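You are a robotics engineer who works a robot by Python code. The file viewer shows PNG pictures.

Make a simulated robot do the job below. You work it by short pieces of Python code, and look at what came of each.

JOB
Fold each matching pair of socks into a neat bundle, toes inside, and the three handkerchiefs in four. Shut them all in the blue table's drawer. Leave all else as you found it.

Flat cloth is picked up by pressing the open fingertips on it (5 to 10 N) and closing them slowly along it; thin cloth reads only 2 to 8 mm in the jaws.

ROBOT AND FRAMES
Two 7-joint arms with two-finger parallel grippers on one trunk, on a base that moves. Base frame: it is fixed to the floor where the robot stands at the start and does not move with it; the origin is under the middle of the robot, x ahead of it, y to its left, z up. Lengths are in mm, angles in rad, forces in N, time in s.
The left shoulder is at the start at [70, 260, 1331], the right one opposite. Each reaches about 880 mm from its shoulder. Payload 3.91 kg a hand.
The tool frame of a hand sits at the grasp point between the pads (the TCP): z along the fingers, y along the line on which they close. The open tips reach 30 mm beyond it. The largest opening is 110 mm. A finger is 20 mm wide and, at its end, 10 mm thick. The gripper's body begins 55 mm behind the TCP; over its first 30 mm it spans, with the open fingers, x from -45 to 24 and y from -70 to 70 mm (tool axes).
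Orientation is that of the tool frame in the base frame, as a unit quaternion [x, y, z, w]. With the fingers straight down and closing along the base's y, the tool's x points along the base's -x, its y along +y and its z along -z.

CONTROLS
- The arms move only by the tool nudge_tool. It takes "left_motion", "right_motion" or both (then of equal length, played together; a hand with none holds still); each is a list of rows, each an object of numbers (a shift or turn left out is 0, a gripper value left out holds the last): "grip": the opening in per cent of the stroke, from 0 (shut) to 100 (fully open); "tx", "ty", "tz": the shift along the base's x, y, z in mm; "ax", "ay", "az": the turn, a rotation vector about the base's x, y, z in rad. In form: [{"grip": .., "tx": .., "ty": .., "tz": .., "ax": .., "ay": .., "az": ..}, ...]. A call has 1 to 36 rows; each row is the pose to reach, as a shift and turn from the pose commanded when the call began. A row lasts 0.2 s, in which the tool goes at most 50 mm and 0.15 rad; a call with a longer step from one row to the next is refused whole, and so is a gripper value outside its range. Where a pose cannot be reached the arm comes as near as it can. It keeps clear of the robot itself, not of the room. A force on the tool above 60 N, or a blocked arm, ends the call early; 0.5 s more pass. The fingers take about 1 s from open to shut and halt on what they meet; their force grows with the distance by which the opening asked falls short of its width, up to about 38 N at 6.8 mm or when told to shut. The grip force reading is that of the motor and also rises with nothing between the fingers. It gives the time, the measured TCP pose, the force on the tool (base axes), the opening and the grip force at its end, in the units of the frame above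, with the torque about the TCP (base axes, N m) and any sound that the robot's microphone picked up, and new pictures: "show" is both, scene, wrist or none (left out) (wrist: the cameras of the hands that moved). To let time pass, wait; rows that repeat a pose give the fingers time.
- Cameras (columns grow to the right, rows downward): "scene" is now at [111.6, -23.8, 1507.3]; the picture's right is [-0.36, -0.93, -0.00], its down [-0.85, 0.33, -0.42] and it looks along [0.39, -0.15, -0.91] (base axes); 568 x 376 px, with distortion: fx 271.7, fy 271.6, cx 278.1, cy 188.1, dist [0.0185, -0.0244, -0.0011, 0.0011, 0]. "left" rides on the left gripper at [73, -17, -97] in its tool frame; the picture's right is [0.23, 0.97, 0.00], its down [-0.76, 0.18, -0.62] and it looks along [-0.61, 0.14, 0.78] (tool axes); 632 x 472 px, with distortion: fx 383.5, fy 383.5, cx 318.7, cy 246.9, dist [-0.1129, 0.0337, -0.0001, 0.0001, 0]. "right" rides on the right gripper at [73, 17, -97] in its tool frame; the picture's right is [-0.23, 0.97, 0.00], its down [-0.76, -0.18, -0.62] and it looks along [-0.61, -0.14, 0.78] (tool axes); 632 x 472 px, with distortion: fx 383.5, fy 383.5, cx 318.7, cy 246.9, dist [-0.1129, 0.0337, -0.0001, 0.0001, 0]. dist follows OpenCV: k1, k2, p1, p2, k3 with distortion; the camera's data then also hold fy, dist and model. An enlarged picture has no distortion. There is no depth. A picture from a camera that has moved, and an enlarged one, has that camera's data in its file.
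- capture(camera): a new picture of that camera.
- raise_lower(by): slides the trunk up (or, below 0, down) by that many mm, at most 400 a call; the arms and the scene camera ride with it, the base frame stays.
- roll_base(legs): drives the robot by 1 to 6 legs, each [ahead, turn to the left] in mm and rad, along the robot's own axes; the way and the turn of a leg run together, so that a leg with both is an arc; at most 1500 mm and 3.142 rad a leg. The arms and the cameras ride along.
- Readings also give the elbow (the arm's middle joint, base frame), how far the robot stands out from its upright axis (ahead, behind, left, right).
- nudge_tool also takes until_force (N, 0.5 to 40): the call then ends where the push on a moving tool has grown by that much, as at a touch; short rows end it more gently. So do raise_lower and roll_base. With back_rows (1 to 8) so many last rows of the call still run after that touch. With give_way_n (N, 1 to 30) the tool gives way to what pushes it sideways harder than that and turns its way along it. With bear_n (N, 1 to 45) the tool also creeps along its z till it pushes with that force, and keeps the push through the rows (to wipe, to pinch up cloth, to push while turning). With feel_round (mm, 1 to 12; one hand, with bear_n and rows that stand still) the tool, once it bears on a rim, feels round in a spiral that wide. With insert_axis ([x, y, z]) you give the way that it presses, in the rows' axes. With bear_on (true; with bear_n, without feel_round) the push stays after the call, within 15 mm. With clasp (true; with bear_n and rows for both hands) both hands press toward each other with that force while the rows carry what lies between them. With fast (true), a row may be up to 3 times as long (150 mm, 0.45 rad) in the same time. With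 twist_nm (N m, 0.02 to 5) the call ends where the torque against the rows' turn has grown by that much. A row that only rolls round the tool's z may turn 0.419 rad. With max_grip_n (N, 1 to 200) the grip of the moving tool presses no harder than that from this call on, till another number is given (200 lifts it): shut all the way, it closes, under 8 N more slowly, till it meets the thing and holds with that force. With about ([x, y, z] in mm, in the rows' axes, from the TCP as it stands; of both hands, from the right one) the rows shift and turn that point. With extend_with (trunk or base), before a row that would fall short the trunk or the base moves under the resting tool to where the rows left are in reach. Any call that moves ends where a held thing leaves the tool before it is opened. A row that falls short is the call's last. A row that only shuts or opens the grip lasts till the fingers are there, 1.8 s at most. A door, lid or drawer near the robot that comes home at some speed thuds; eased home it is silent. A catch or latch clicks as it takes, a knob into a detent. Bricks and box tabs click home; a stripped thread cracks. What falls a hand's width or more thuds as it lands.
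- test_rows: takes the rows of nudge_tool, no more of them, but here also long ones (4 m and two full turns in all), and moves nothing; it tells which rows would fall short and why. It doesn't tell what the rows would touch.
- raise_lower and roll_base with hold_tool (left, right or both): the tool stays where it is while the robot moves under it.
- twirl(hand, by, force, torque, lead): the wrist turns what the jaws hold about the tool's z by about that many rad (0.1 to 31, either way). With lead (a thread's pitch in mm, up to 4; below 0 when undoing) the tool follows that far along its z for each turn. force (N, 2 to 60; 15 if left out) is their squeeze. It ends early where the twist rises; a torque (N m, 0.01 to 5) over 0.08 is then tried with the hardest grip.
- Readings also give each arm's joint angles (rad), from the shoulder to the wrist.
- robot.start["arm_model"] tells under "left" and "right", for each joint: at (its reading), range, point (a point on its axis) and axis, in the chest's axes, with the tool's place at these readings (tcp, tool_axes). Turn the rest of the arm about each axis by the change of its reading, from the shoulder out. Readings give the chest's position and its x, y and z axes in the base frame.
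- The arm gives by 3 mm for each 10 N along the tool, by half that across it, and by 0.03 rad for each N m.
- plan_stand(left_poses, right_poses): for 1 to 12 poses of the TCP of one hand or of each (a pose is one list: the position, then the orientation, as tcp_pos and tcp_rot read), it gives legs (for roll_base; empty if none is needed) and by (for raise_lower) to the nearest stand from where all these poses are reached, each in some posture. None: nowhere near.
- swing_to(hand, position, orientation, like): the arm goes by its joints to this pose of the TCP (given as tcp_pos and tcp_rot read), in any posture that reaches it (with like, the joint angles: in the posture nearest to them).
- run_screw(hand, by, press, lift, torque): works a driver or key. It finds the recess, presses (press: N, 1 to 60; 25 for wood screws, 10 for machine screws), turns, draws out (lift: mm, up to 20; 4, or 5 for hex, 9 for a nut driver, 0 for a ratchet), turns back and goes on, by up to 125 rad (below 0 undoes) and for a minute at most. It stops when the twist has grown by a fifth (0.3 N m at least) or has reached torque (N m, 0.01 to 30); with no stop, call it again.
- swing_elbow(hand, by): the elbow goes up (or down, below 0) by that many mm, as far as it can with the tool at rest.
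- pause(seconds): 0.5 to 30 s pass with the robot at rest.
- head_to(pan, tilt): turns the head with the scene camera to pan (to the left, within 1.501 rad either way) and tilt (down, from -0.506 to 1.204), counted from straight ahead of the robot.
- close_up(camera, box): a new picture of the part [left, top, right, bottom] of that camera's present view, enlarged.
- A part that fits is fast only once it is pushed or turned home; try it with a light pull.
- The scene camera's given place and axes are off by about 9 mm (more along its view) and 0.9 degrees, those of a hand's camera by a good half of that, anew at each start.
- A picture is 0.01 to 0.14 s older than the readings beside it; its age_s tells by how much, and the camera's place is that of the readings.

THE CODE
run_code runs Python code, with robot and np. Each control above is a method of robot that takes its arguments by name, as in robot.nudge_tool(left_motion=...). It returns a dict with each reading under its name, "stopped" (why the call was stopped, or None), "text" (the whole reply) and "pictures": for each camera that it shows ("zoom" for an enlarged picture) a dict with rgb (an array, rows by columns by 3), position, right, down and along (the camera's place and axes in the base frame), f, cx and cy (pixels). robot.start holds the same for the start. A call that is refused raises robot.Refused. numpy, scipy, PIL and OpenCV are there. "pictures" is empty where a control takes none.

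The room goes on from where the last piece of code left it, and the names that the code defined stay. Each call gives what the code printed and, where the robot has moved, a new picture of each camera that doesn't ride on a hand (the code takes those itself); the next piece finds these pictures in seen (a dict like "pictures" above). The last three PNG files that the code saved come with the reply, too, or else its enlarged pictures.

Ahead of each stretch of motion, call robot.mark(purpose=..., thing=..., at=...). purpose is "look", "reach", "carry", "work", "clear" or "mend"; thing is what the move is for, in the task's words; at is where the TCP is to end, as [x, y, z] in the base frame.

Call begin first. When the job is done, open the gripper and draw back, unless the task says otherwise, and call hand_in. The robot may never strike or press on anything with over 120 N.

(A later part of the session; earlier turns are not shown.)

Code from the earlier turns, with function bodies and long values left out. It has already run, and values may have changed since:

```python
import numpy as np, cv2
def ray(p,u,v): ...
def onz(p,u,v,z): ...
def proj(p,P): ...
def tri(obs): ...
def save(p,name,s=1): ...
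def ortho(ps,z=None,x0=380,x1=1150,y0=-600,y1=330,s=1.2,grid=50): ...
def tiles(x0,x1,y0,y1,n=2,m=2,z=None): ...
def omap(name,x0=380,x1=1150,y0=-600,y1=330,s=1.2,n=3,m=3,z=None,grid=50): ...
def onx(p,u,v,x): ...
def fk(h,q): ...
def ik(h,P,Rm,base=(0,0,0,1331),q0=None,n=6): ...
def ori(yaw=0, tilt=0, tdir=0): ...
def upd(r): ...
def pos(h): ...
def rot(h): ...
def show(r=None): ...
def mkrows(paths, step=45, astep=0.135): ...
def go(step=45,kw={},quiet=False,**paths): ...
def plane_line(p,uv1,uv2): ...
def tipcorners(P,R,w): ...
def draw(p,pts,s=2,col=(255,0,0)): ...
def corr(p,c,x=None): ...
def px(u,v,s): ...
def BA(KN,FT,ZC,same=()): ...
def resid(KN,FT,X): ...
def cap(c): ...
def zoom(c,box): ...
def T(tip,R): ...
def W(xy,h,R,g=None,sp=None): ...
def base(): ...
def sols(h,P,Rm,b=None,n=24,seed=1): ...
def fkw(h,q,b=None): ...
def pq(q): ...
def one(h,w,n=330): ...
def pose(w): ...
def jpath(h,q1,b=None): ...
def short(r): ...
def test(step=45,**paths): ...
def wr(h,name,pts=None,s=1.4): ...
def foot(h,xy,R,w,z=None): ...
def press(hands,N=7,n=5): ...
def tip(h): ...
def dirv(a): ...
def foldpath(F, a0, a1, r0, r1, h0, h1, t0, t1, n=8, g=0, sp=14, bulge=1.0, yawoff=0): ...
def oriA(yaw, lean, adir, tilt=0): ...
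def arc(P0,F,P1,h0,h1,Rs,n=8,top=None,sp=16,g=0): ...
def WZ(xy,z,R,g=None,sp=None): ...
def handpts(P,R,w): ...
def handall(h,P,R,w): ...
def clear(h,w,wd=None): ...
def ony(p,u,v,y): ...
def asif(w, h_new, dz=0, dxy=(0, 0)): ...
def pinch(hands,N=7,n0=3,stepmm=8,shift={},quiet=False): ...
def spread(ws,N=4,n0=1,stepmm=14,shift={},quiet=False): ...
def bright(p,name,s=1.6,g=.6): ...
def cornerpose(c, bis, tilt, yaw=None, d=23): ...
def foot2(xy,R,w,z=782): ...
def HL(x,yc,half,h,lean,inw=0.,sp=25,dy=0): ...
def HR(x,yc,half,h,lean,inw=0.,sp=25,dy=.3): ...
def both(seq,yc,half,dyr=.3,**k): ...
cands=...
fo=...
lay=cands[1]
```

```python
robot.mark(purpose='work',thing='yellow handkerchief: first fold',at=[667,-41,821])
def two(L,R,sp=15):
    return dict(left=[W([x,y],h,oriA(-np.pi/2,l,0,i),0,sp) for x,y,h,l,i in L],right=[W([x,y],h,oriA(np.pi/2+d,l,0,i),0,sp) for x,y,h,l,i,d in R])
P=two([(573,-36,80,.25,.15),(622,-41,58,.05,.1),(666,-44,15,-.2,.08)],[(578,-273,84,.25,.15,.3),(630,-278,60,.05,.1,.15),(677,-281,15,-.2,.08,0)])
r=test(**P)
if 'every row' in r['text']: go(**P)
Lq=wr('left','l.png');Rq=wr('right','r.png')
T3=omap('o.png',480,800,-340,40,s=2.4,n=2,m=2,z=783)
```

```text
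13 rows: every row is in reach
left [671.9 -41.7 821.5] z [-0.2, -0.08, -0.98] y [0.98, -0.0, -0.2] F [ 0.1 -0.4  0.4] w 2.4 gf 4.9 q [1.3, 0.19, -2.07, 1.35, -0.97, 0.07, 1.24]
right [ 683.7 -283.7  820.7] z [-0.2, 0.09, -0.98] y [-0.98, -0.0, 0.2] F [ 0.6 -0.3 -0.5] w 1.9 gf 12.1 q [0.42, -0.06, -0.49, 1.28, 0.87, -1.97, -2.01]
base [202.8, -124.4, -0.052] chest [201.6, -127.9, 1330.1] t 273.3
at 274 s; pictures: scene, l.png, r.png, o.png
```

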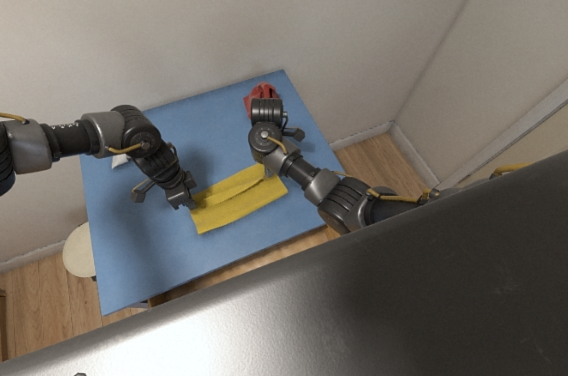

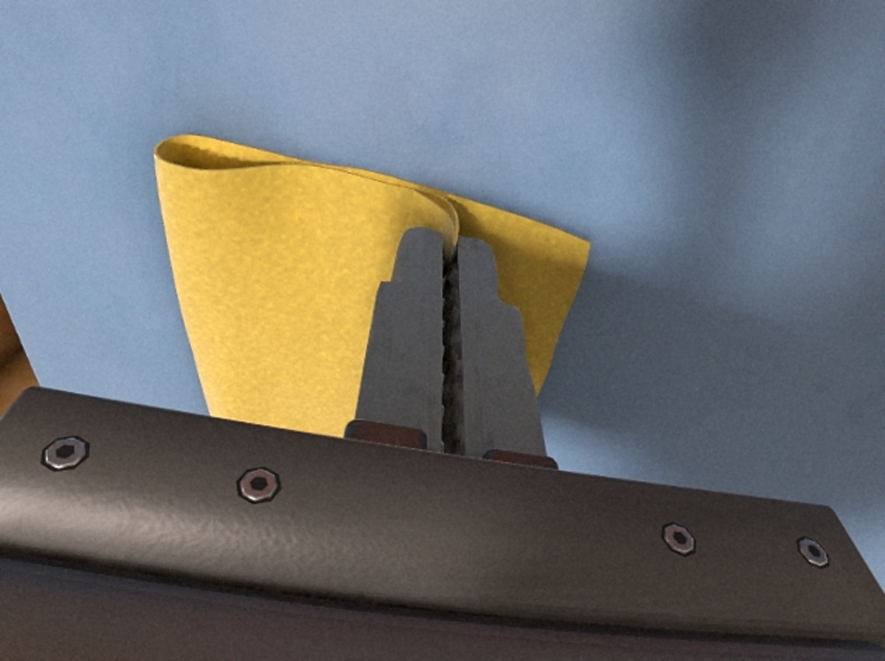

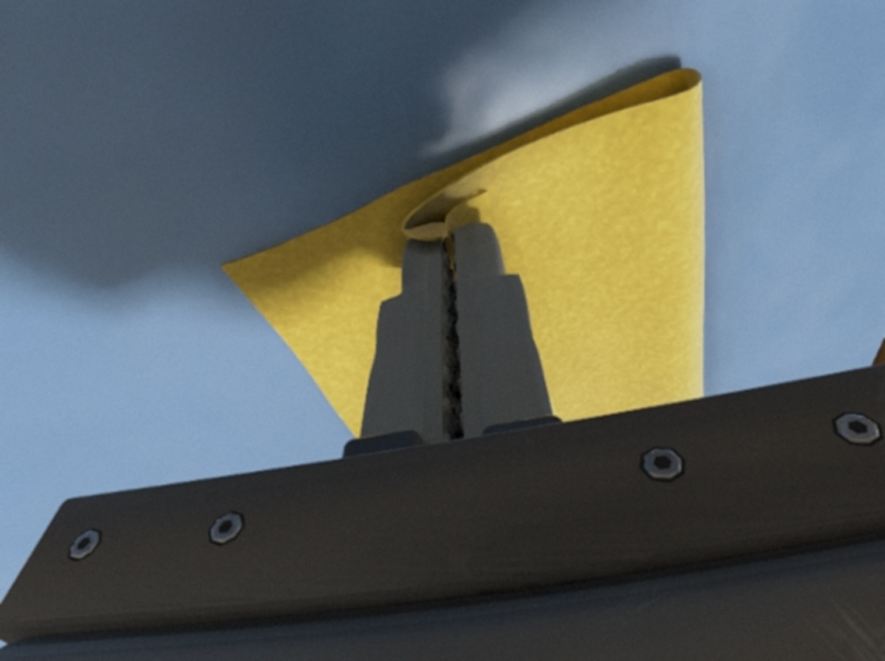

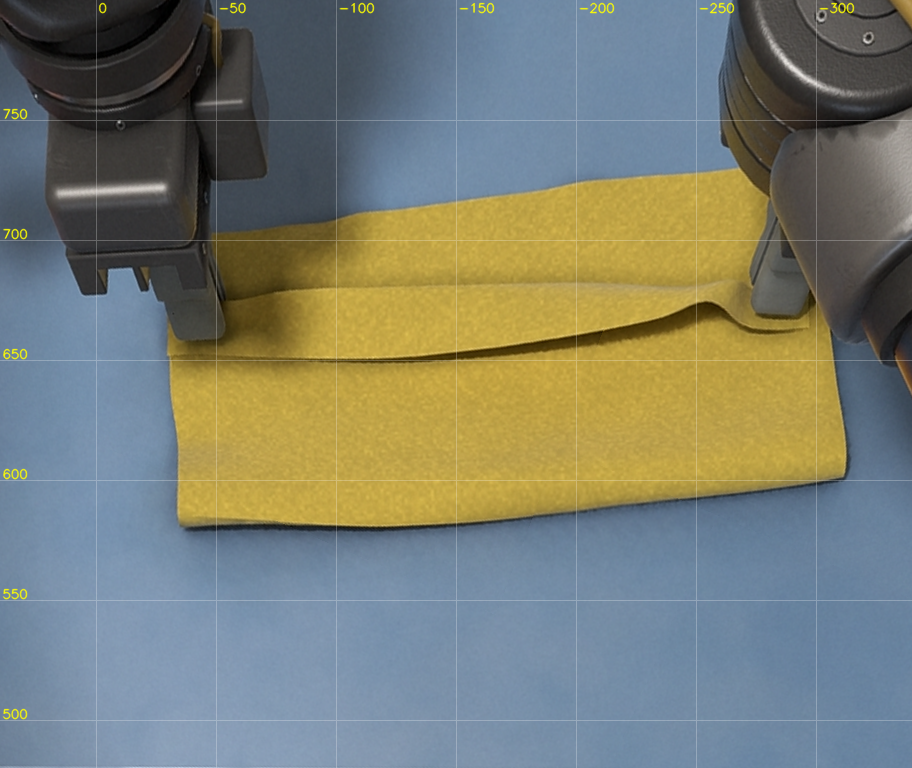

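```python
print(onz(Lq,*px(590,242,1.4),781),onz(Rq,*px(223,267,1.4),781))
robot.mark(purpose='mend',thing='yellow handkerchief: first fold',at=[654,-41,821])
P=two([(628,-46,52,0,.1),(592,-49,86,.15,.15)],[(650,-284,55,0,.1,.1),(618,-287,98,.15,.15,.2)])
r=test(**P)
if 'every row' in r['text']: go(**P)
Lq=wr('left','l.png');Rq=wr('right','r.png')
T3=omap('o.png',480,800,-340,40,s=2.4,n=2,m=2,z=781)
```

```text
[702.2 -29.1 781. ] [ 736.5 -296.8  781. ]
8 rows: every row is in reach
left [588.  -44.9 892.9] z [0.15, -0.15, -0.98] y [0.99, 0.0, 0.15] F [-0.2 -1.1  0.4] w 2.4 gf 4.6 q [1.38, 0.29, -2.07, 2.08, -1.02, -0.59, 1.72]
right [ 613.7 -291.4  905.2] z [0.12, 0.15, -0.98] y [-0.97, -0.2, -0.15] F [ 0.7  0.5 -0.1] w 1.9 gf 11.8 q [0.18, 0.15, -0.6, 2.03, 0.71, -2.01, -1.87]
base [202.8, -124.4, -0.052] chest [201.6, -128.0, 1330.2] t 275.6
at 276 s; pictures: scene, l.png, r.png, o.png
```

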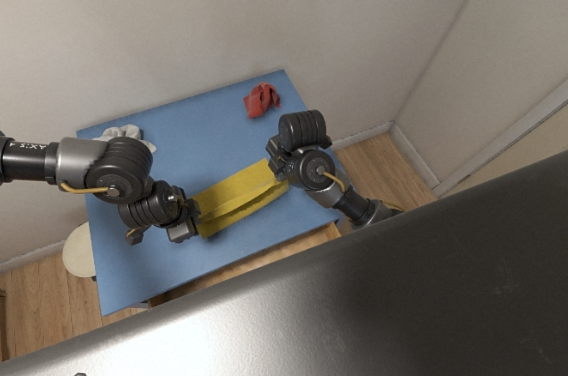

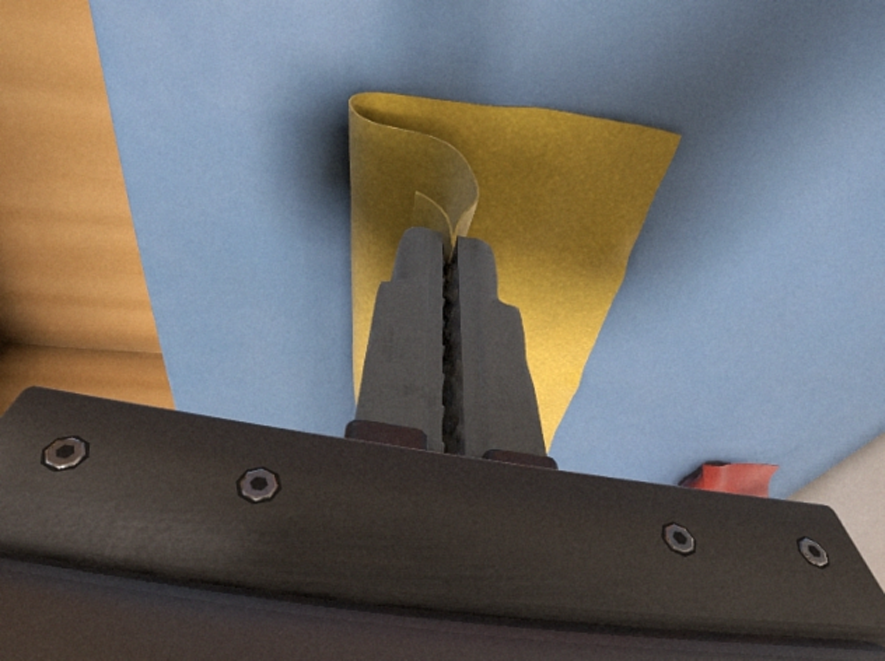

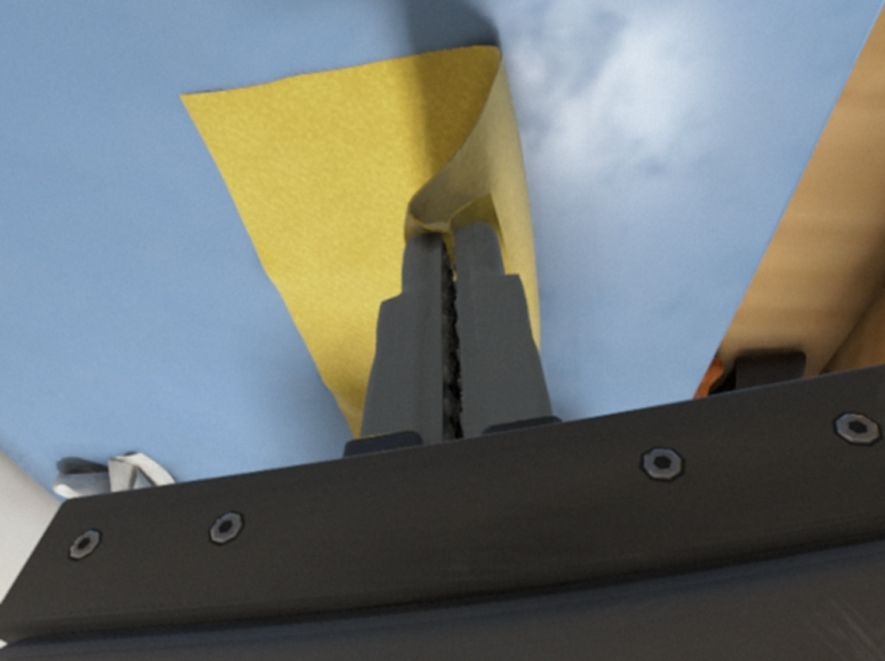

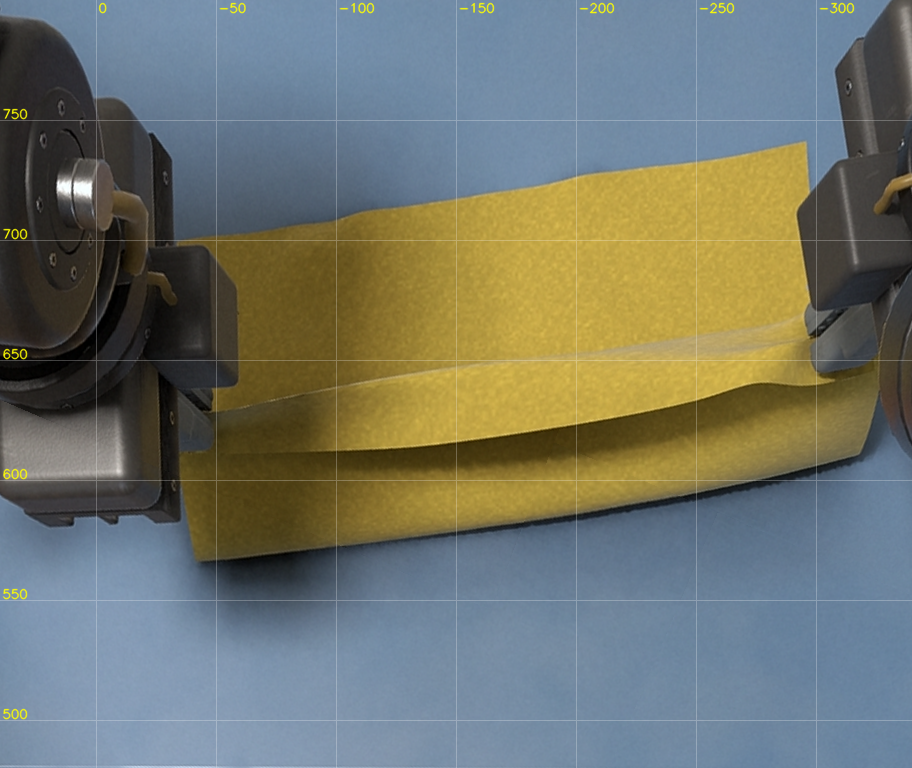

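```python
def two(L,R,sp=15,a=0):
    return dict(left=[W([x,y],h,oriA(-np.pi/2+a,l,a,i),0,sp) for x,y,h,l,i in L],right=[W([x,y],h,oriA(np.pi/2+d+a,l,a,i),0,sp) for x,y,h,l,i,d in R])
P=two([(622,-51,44,0,.1),(654,-50,13,-.15,.08)],[(658,-287,50,0,.1,.05),(700,-285,13,-.15,.08,0)],a=.15)
r=test(**P)
if 'every row' in r['text']: go(**P)
Lq=wr('left','l.png');Rq=wr('right','r.png')
T3=omap('o.png',480,800,-340,40,s=2.4,n=2,m=2,z=783)
```

```text
9 rows: every row is in reach
left [657.1 -46.8 819.2] z [-0.14, -0.1, -0.99] y [0.98, 0.15, -0.15] F [-0.1 -1.1  0.8] w 2.6 gf 4.9 q [1.29, 0.23, -2.05, 1.47, -0.94, -0.07, 1.44]
right [ 704.6 -287.   819.8] z [-0.16, 0.06, -0.99] y [-0.98, -0.15, 0.15] F [ 0.6  0.5 -0.1] w 1.9 gf 11.9 q [0.42, -0.09, -0.39, 1.26, 0.65, -1.88, -2.02]
base [202.8, -124.4, -0.052] chest [200.9, -128.1, 1329.7] t 278.3
at 278 s; pictures: scene, l.png, r.png, o.png
```

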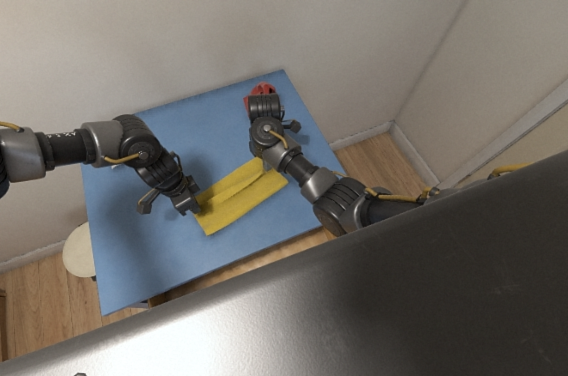

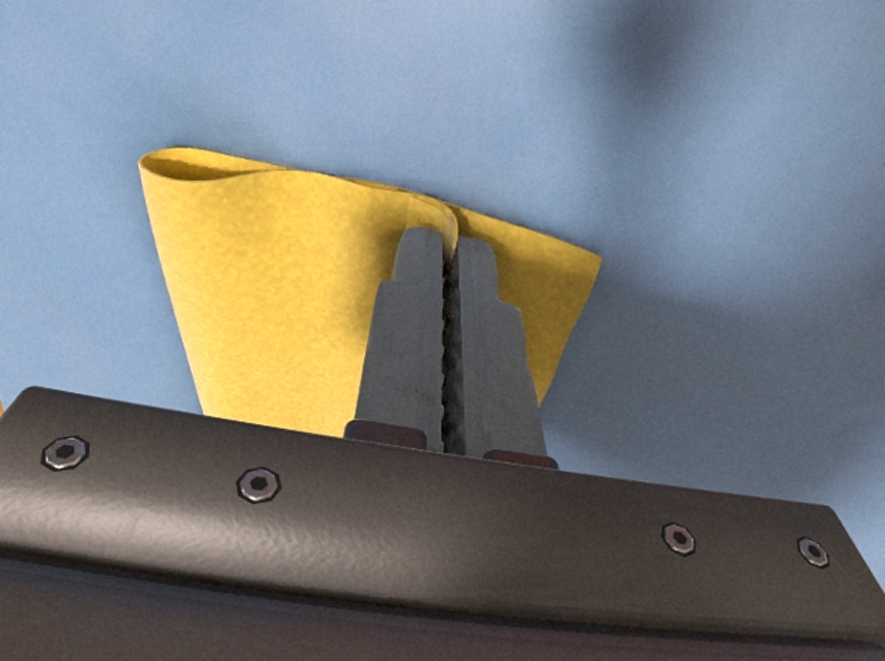

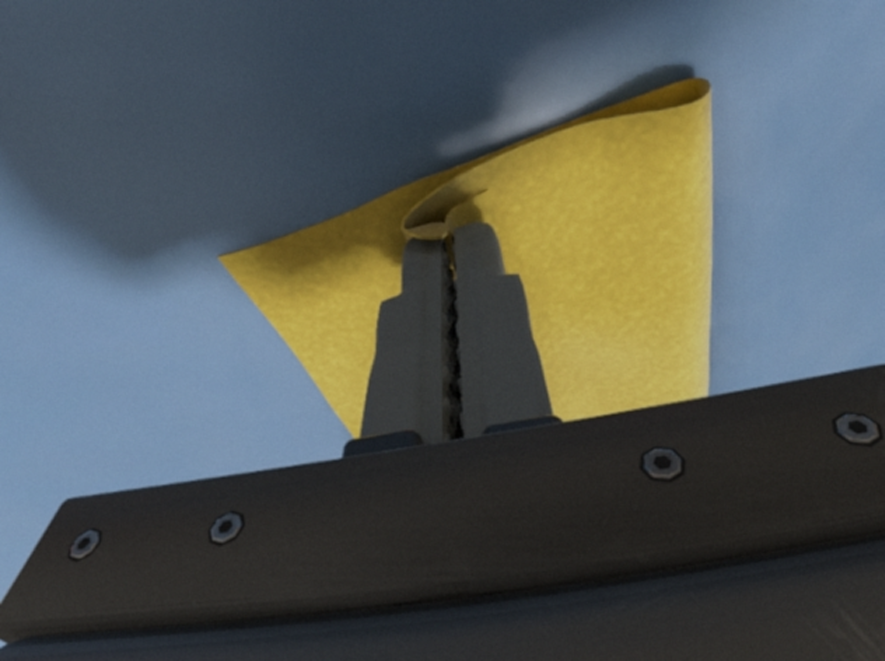

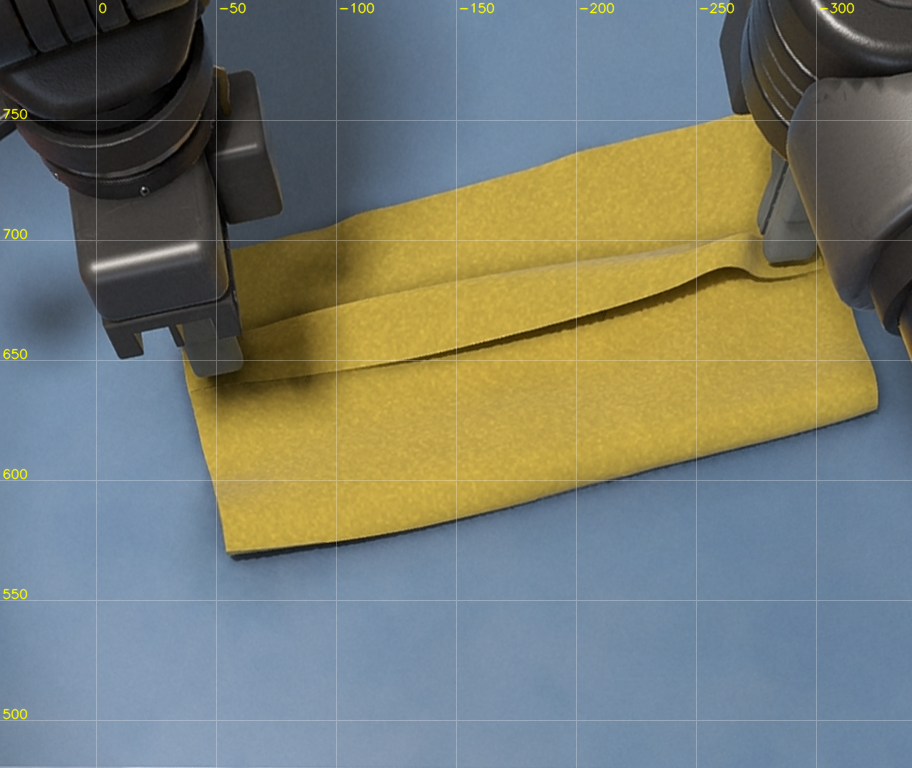

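```python
u=dirv(.24);Rl=rot('left');Rr=rot('right');tl=tip('left')[:2];tr=tip('right')[:2]
robot.mark(purpose='clear',thing='yellow handkerchief',at=[680,20,870])
P=dict(left=[W(tl,15,Rl,16),W(tl+u*14,32,Rl,22,7),W(tl+u*25+[0,25],62,oriA(-np.pi/2+.15,0,0,.1),36,18)],
       right=[W(tr,15,Rr,16),W(tr+u*14,32,Rr,22,7),W(tr+u*25+[0,-25],62,oriA(np.pi/2+.1,.05,0,.1),36,18)])
r=test(**P)
if 'every row' in r['text']: go(**P)
Lq=wr('left','l.png');Rq=wr('right','r.png')
T3=omap('o.png',480,800,-360,20,s=2.4,n=2,m=2,z=783)
```

```text
8 rows: every row is in reach
left [677.7 -16.  868.8] z [0.01, -0.1, -1.0] y [0.99, 0.15, -0.0] F [-0.2 -0.2  0.1] w 35.5 gf 0.0 q [1.39, 0.34, -2.05, 1.68, -0.95, -0.22, 1.5]
right [ 722.5 -307.3  868.7] z [0.04, 0.1, -0.99] y [-0.99, -0.1, -0.05] F [ 0.3 -0.2 -0.2] w 36.2 gf 0.1 q [0.39, -0.03, -0.38, 1.51, 0.68, -1.88, -2.0]
base [202.8, -124.4, -0.052] chest [201.1, -127.8, 1331.2] t 280.3
at 280 s; pictures: scene, l.png, r.png, o.png
```

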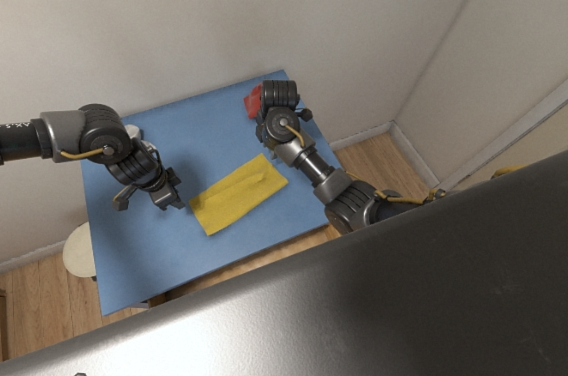

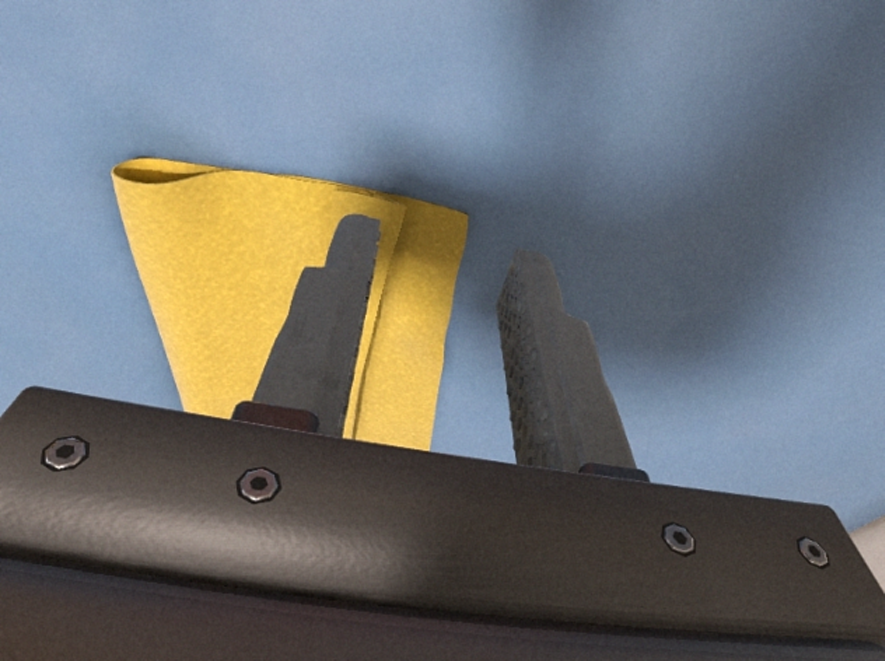

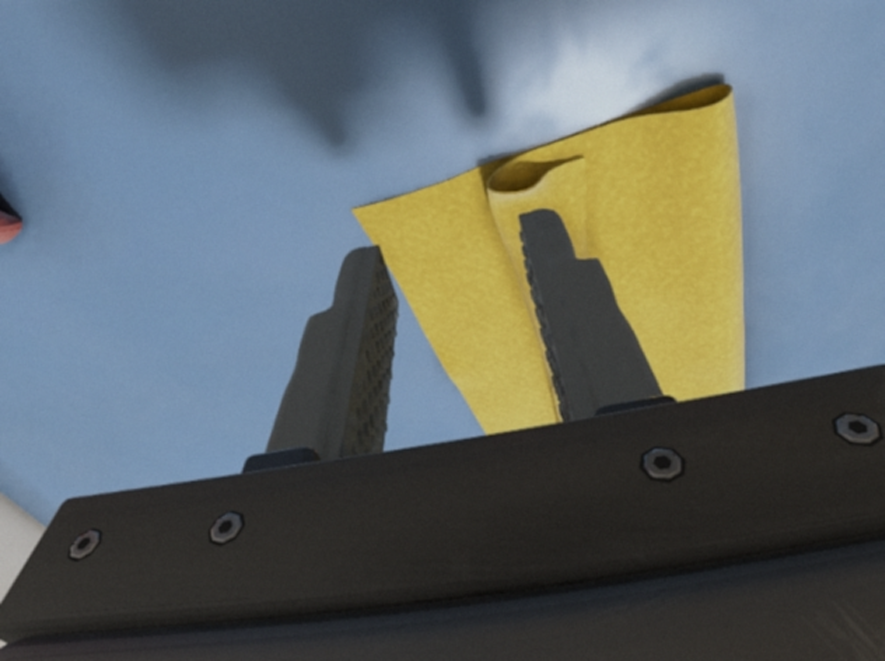

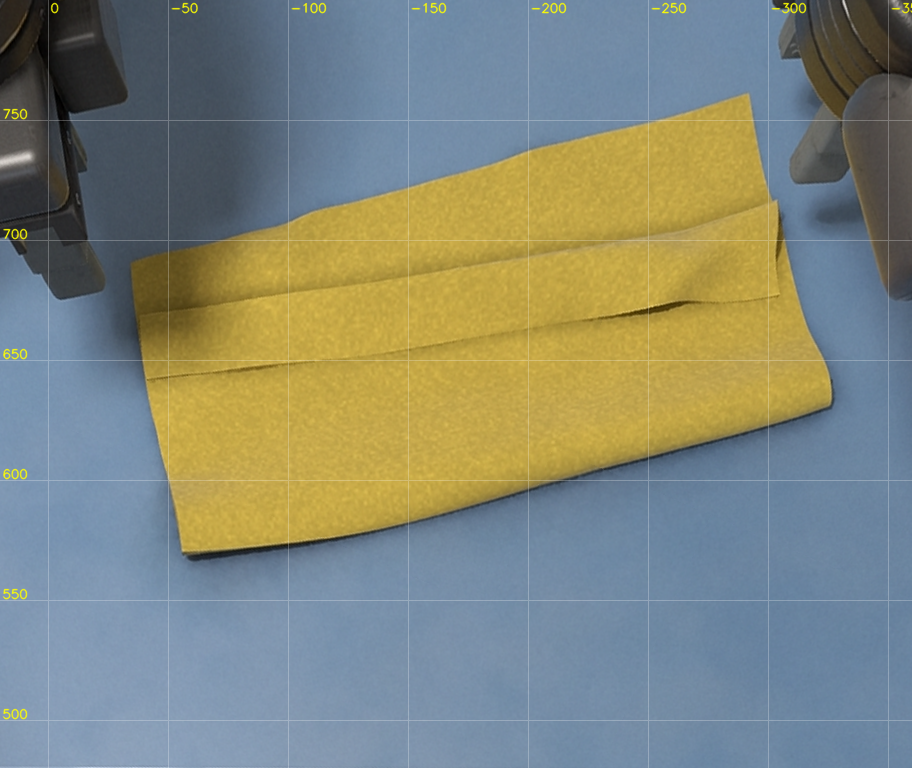

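```python
a=.22;u=dirv(a);v=dirv(a+np.pi/2)
gL=np.array([571.5,-76.])+u*17;gR=np.array([624.5,-305.])+u*17
RLp=oriA(-np.pi/2+a,.05,a,.12);RRp=oriA(np.pi/2+a,.05,a,.12)
P=dict(left=[W(gL+u*25,45,RLp,44),W(gL,20,RLp,44,20)],right=[W(gR+u*25,45,RRp,44),W(gR,20,RRp,44,20)])
up=lambda x,h,l,i,aa=0.:(W([x+np.sin(aa)*-117,-175+117*np.cos(aa)],h,oriA(-np.pi/2+aa,l,aa,i),0,20),W([x+np.sin(aa)*117,-175-117*np.cos(aa)],h,oriA(np.pi/2+aa,l,aa,i),0,20))
seq=[up(630,50,.2,.12,.2),up(670,110,.4,.12,.1),up(700,150,.5,.12,0),up(690,112,.45,.12),up(630,55,.25,.12),up(585,12,.05,.12)]
r=test(left=P['left']+[W(gL,5,RLp)]+[s[0] for s in seq],right=P['right']+[W(gR,5,RRp)]+[s[1] for s in seq])
robot.mark(purpose='mend',thing='yellow handkerchief: open the turned hem',at=W(gL,6,RLp)[0].tolist())
if 'every row' in r['text']:
    go(**P)
    Lq=wr('left','l.png',foot2(gL,RLp,44,784));Rq=wr('right','r.png',foot2(gR,RRp,44,784))
```

```text
24 rows: every row is in reach
left [586.  -68.5 826.5] z [0.07, -0.11, -0.99] y [0.98, 0.22, 0.05] F [-0.2  0.2  0.5] w 43.5 gf 0.0 q [1.25, 0.21, -2.08, 1.82, -0.96, -0.53, 1.8]
right [ 641.3 -304.6  825.9] z [0.02, 0.12, -0.99] y [-0.97, -0.22, -0.05] F [ 0.6 -0.4 -0.3] w 43.7 gf 0.1 q [0.16, -0.0, -0.4, 1.7, 0.7, -1.84, -2.12]
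base [202.8, -124.4, -0.052] chest [202.1, -127.5, 1330.7] t 281.8
at 282 s; pictures: scene, l.png, r.png
```

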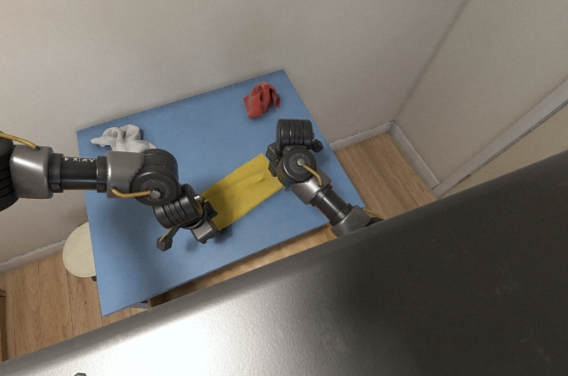

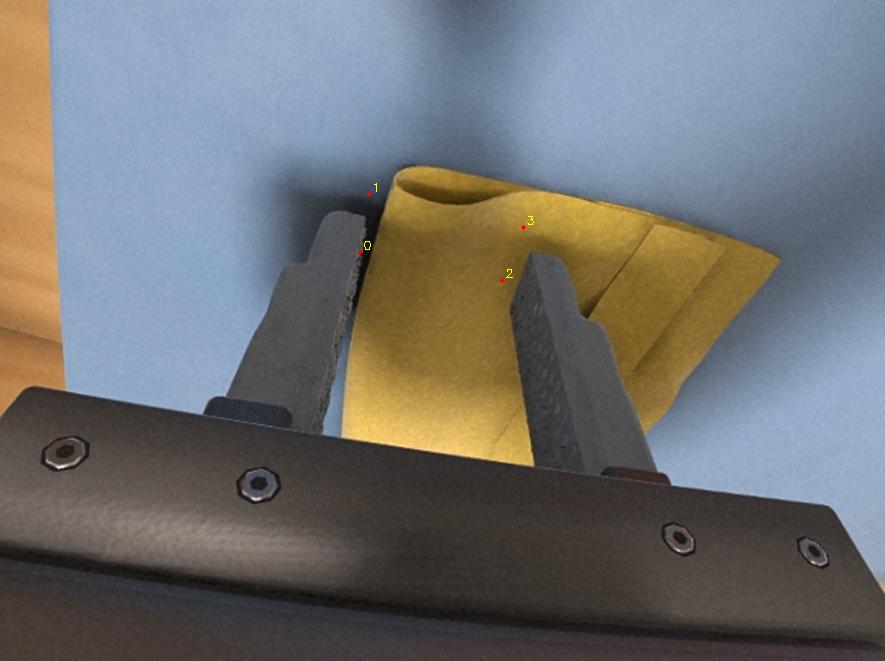

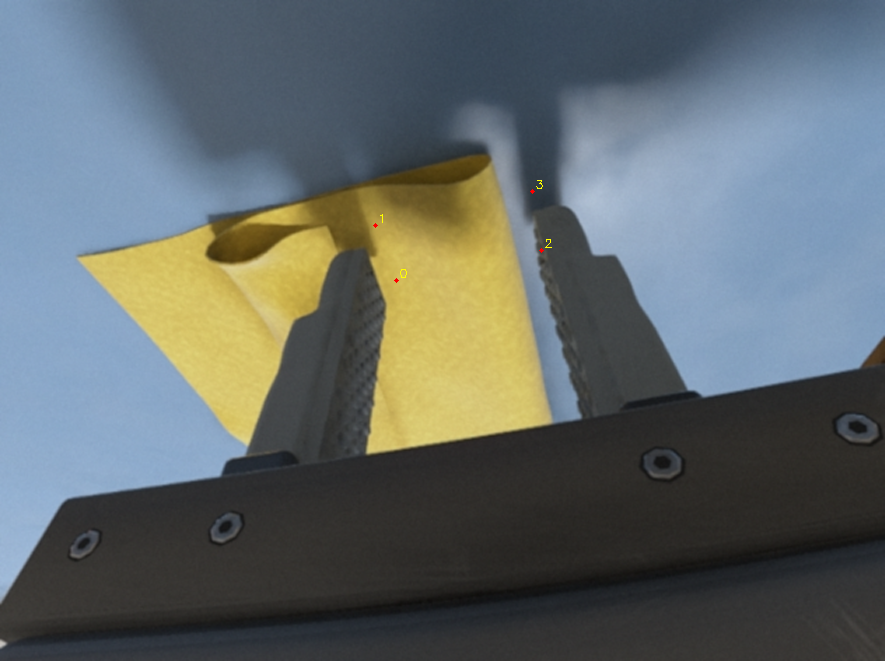

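```python
go(left=[W(gL,10,RLp,None,12)],right=[W(gR+u*4,10,RRp,None,12)],quiet=True)
pinch(['left','right'],N=7,stepmm=8)
Lq=wr('left','l.png');Rq=wr('right','r.png')
print(np.linalg.norm(tip('left')-tip('right')))
```

```text
left [586.7 -69.9 812.2] z [0.08, -0.1, -0.99] y [0.97, 0.22, 0.05] F [0.5 0.1 6.1] w 3.2 gf 4.8 q [1.21, 0.2, -2.08, 1.77, -0.95, -0.54, 1.76]
right [ 644.8 -303.4  812.5] z [0.02, 0.13, -0.99] y [-0.98, -0.21, -0.05] F [ 0.7 -0.8  7.6] w 8.0 gf 32.5 q [0.16, -0.04, -0.36, 1.64, 0.68, -1.79, -2.15]
base [202.8, -124.4, -0.052] chest [200.7, -127.7, 1330.7] t 294.9
left tip [589.  -73.  782.5] w 3.2
right tip [ 645.5 -299.5  782.8] w 8.0
233.46068879322033
at 295 s; pictures: scene, l.png, r.png
```

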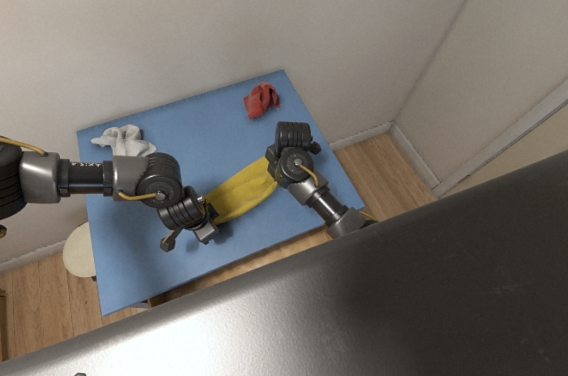

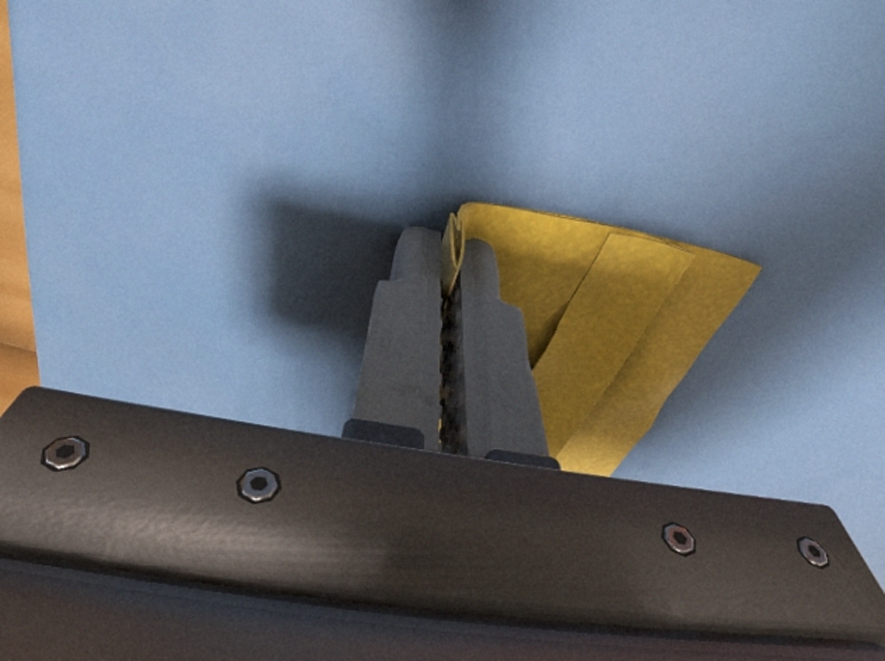

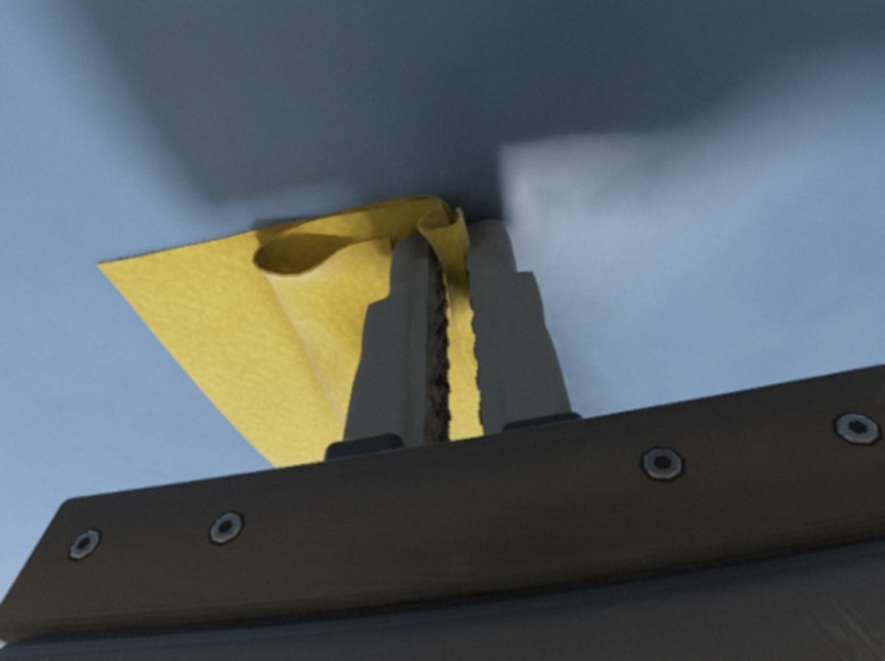

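```python
def up(x,h,l,i,aa=0.,yc=-175,hf=116,sp=20):
    return (W([x-np.sin(aa)*hf,yc+hf*np.cos(aa)],h,oriA(-np.pi/2+aa,l,aa,i),0,sp),W([x+np.sin(aa)*hf,yc-hf*np.cos(aa)],h,oriA(np.pi/2+aa,l,aa,i),0,sp))
def pr(seq): return dict(left=[s[0] for s in seq],right=[s[1] for s in seq])
P=pr([up(635,50,.2,.12,.22,-183),up(675,110,.4,.12,.12),up(700,160,.5,.12,0,-165)])
r=test(**P)
if 'every row' in r['text']: go(**P)
Lq=wr('left','l.png');Rq=wr('right','r.png')
zq=zoom('scene',[130,90,330,230]);save(zq,'s.png',1.6)
```

```text
11 rows: every row is in reach
left [685.1 -45.  960.9] z [0.47, -0.12, -0.87] y [0.88, -0.0, 0.47] F [-0.6 -0.6  0. ] w 3.1 gf 4.5 q [1.54, 0.26, -2.06, 2.07, -1.13, -0.76, 1.77]
right [ 685.  -284.6  960. ] z [0.47, 0.12, -0.87] y [-0.88, -0.01, -0.48] F [ 0.8 -0.4 -0.2] w 5.8 gf 23.0 q [0.27, 0.18, -0.67, 2.08, 0.7, -1.75, -1.62]
base [202.8, -124.4, -0.052] chest [201.7, -127.6, 1330.2] t 297.6
at 299 s; pictures: scene, l.png, r.png, s.png
```

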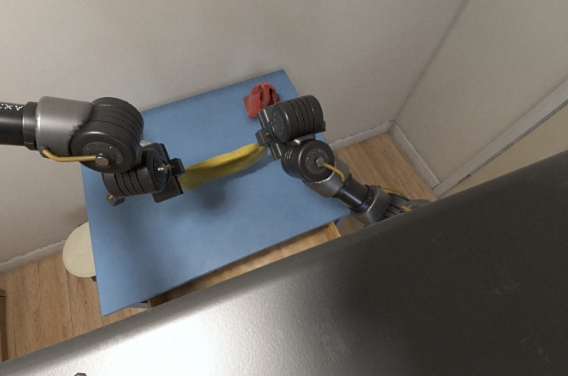

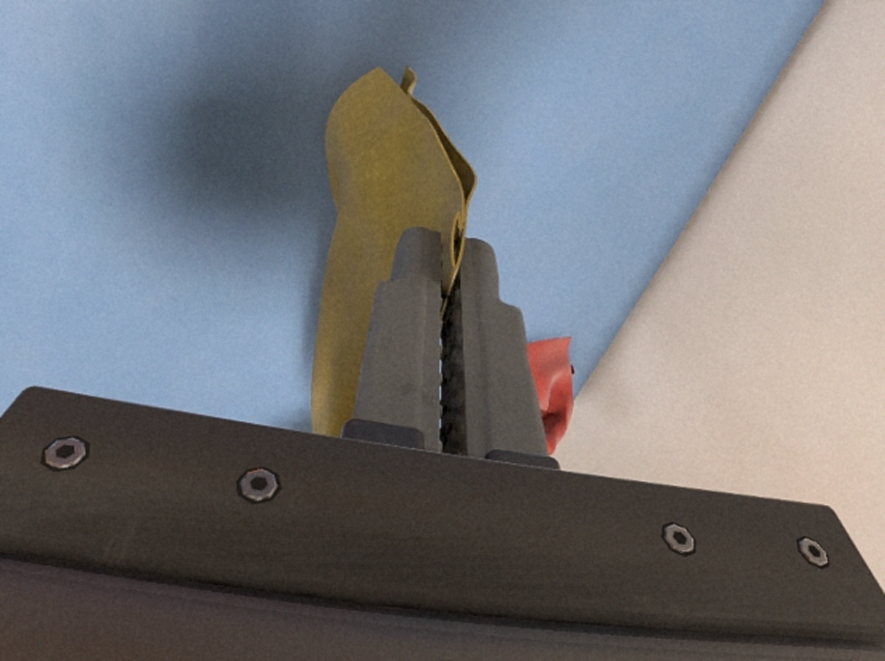

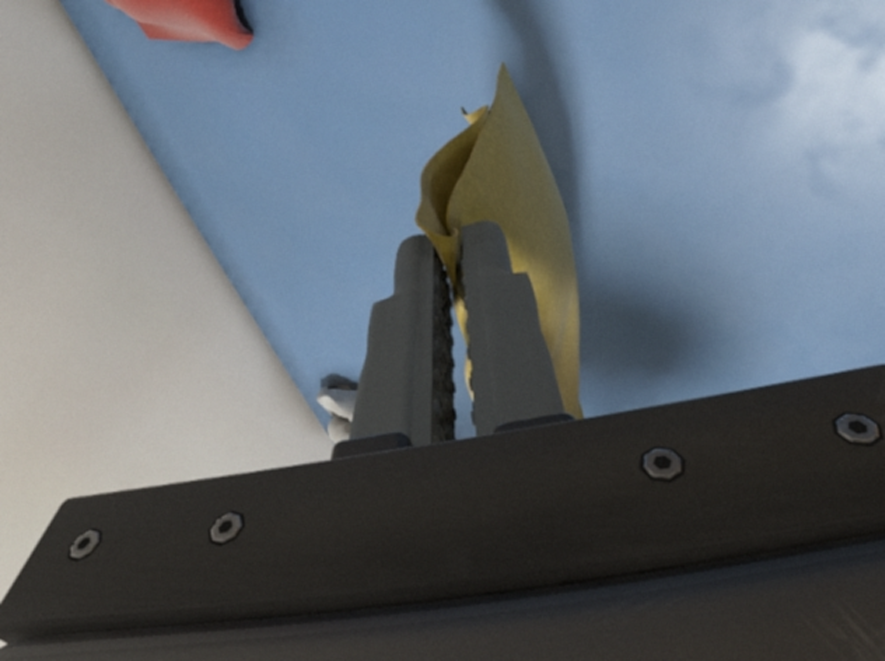

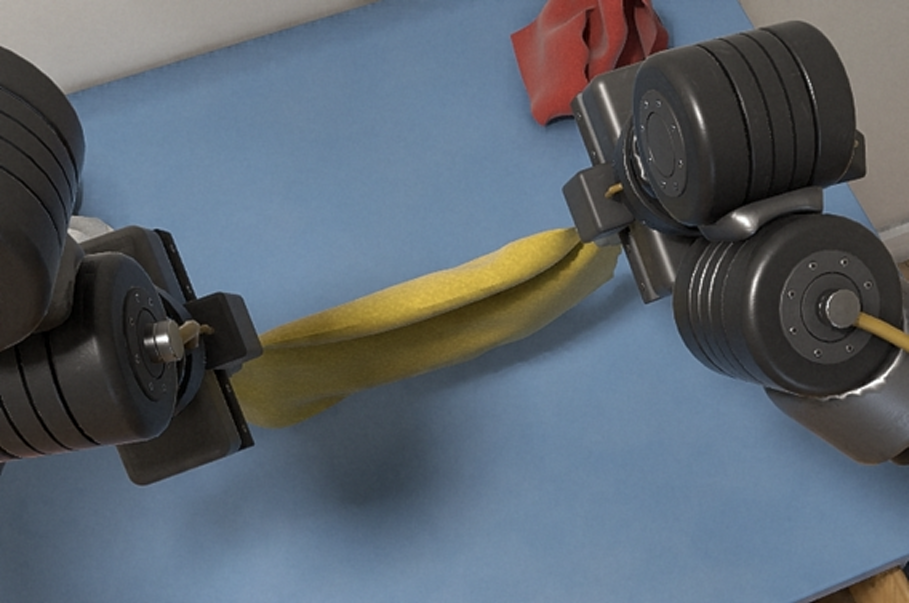

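```python
zr_=zoom('right',[280,30,430,190]);bright(zr_,'r.png',1.7,.7)
zl=zoom('left',[215,30,365,190]);bright(zl,'l.png',1.7,.7)
```

```text
at 299 s; pictures: r.png, l.png
```

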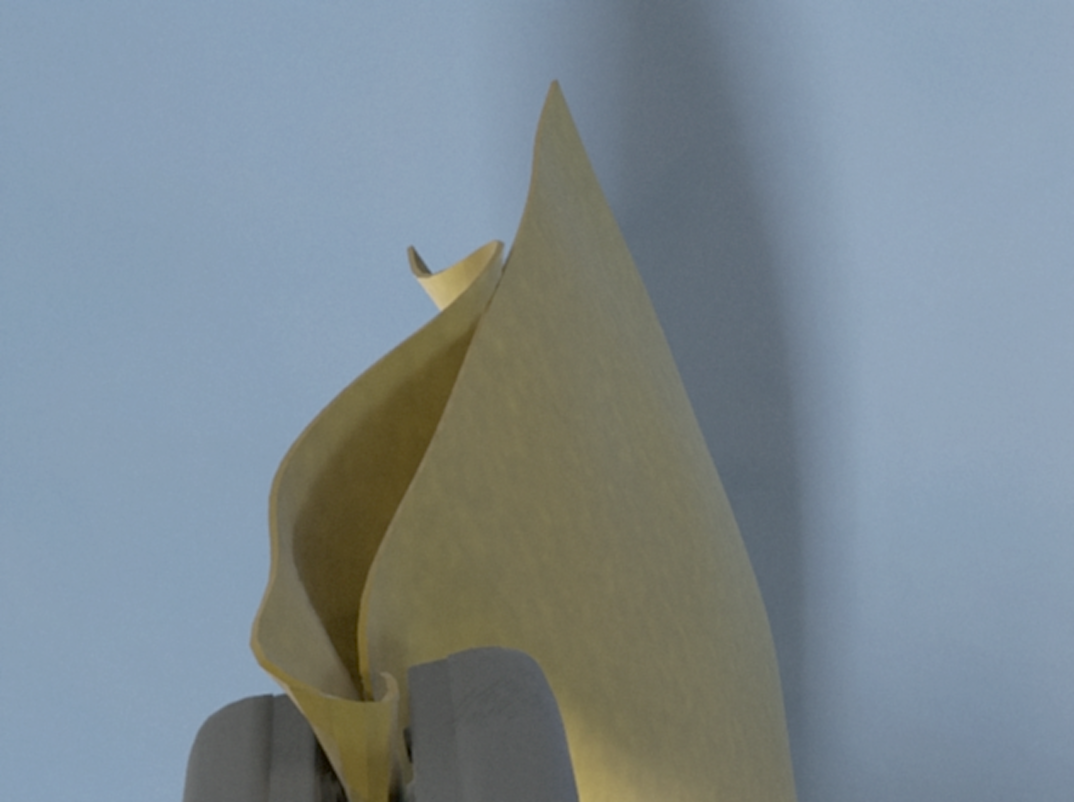

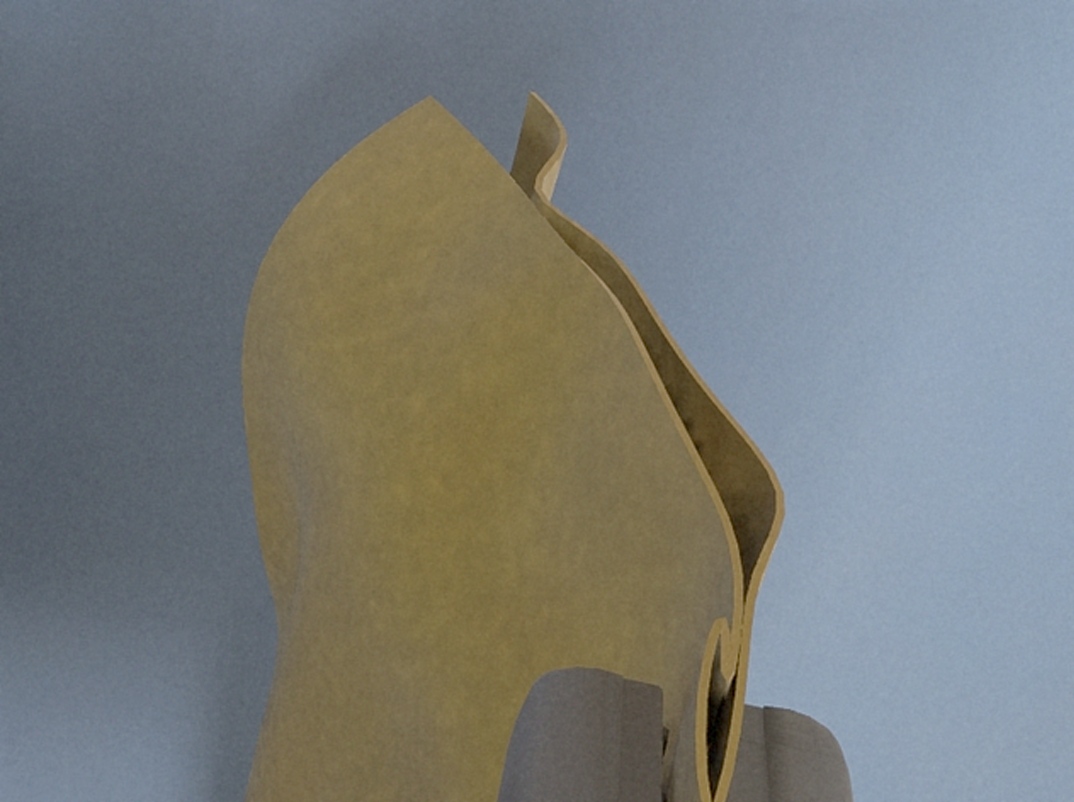

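```python
robot.mark(purpose='work',thing='yellow handkerchief: lay it flat',at=[575,-49,820])
P=pr([up(705,125,.45,.12,0,-165,116.5),up(680,98,.4,.12,0,-165,116.5),up(625,52,.25,.12,0,-165,116.5),up(572,11,.05,.12,0,-165,116.5,15)])
r=test(**P)
if 'every row' in r['text']: go(**P)
Lq=wr('left','l.png');Rq=wr('right','r.png')
T3=omap('o.png',480,800,-360,20,s=2.4,n=2,m=2,z=783)
```

```text
13 rows: every row is in reach
left [570.4 -45.5 817.4] z [0.05, -0.12, -0.99] y [1.0, -0.0, 0.05] F [-0.2 -0.6  0.2] w 3.1 gf 4.2 q [1.23, 0.27, -2.11, 1.87, -0.91, -0.55, 1.53]
right [ 570.8 -285.3  817.8] z [0.05, 0.12, -0.99] y [-1.0, -0.0, -0.05] F [ 0.8 -0.4  0.2] w 2.7 gf 12.5 q [0.01, 0.09, -0.57, 1.89, 0.75, -1.8, -1.78]
base [202.8, -124.4, -0.052] chest [201.7, -128.1, 1330.5] t 301.9
at 302 s; pictures: scene, l.png, r.png, o.png
```

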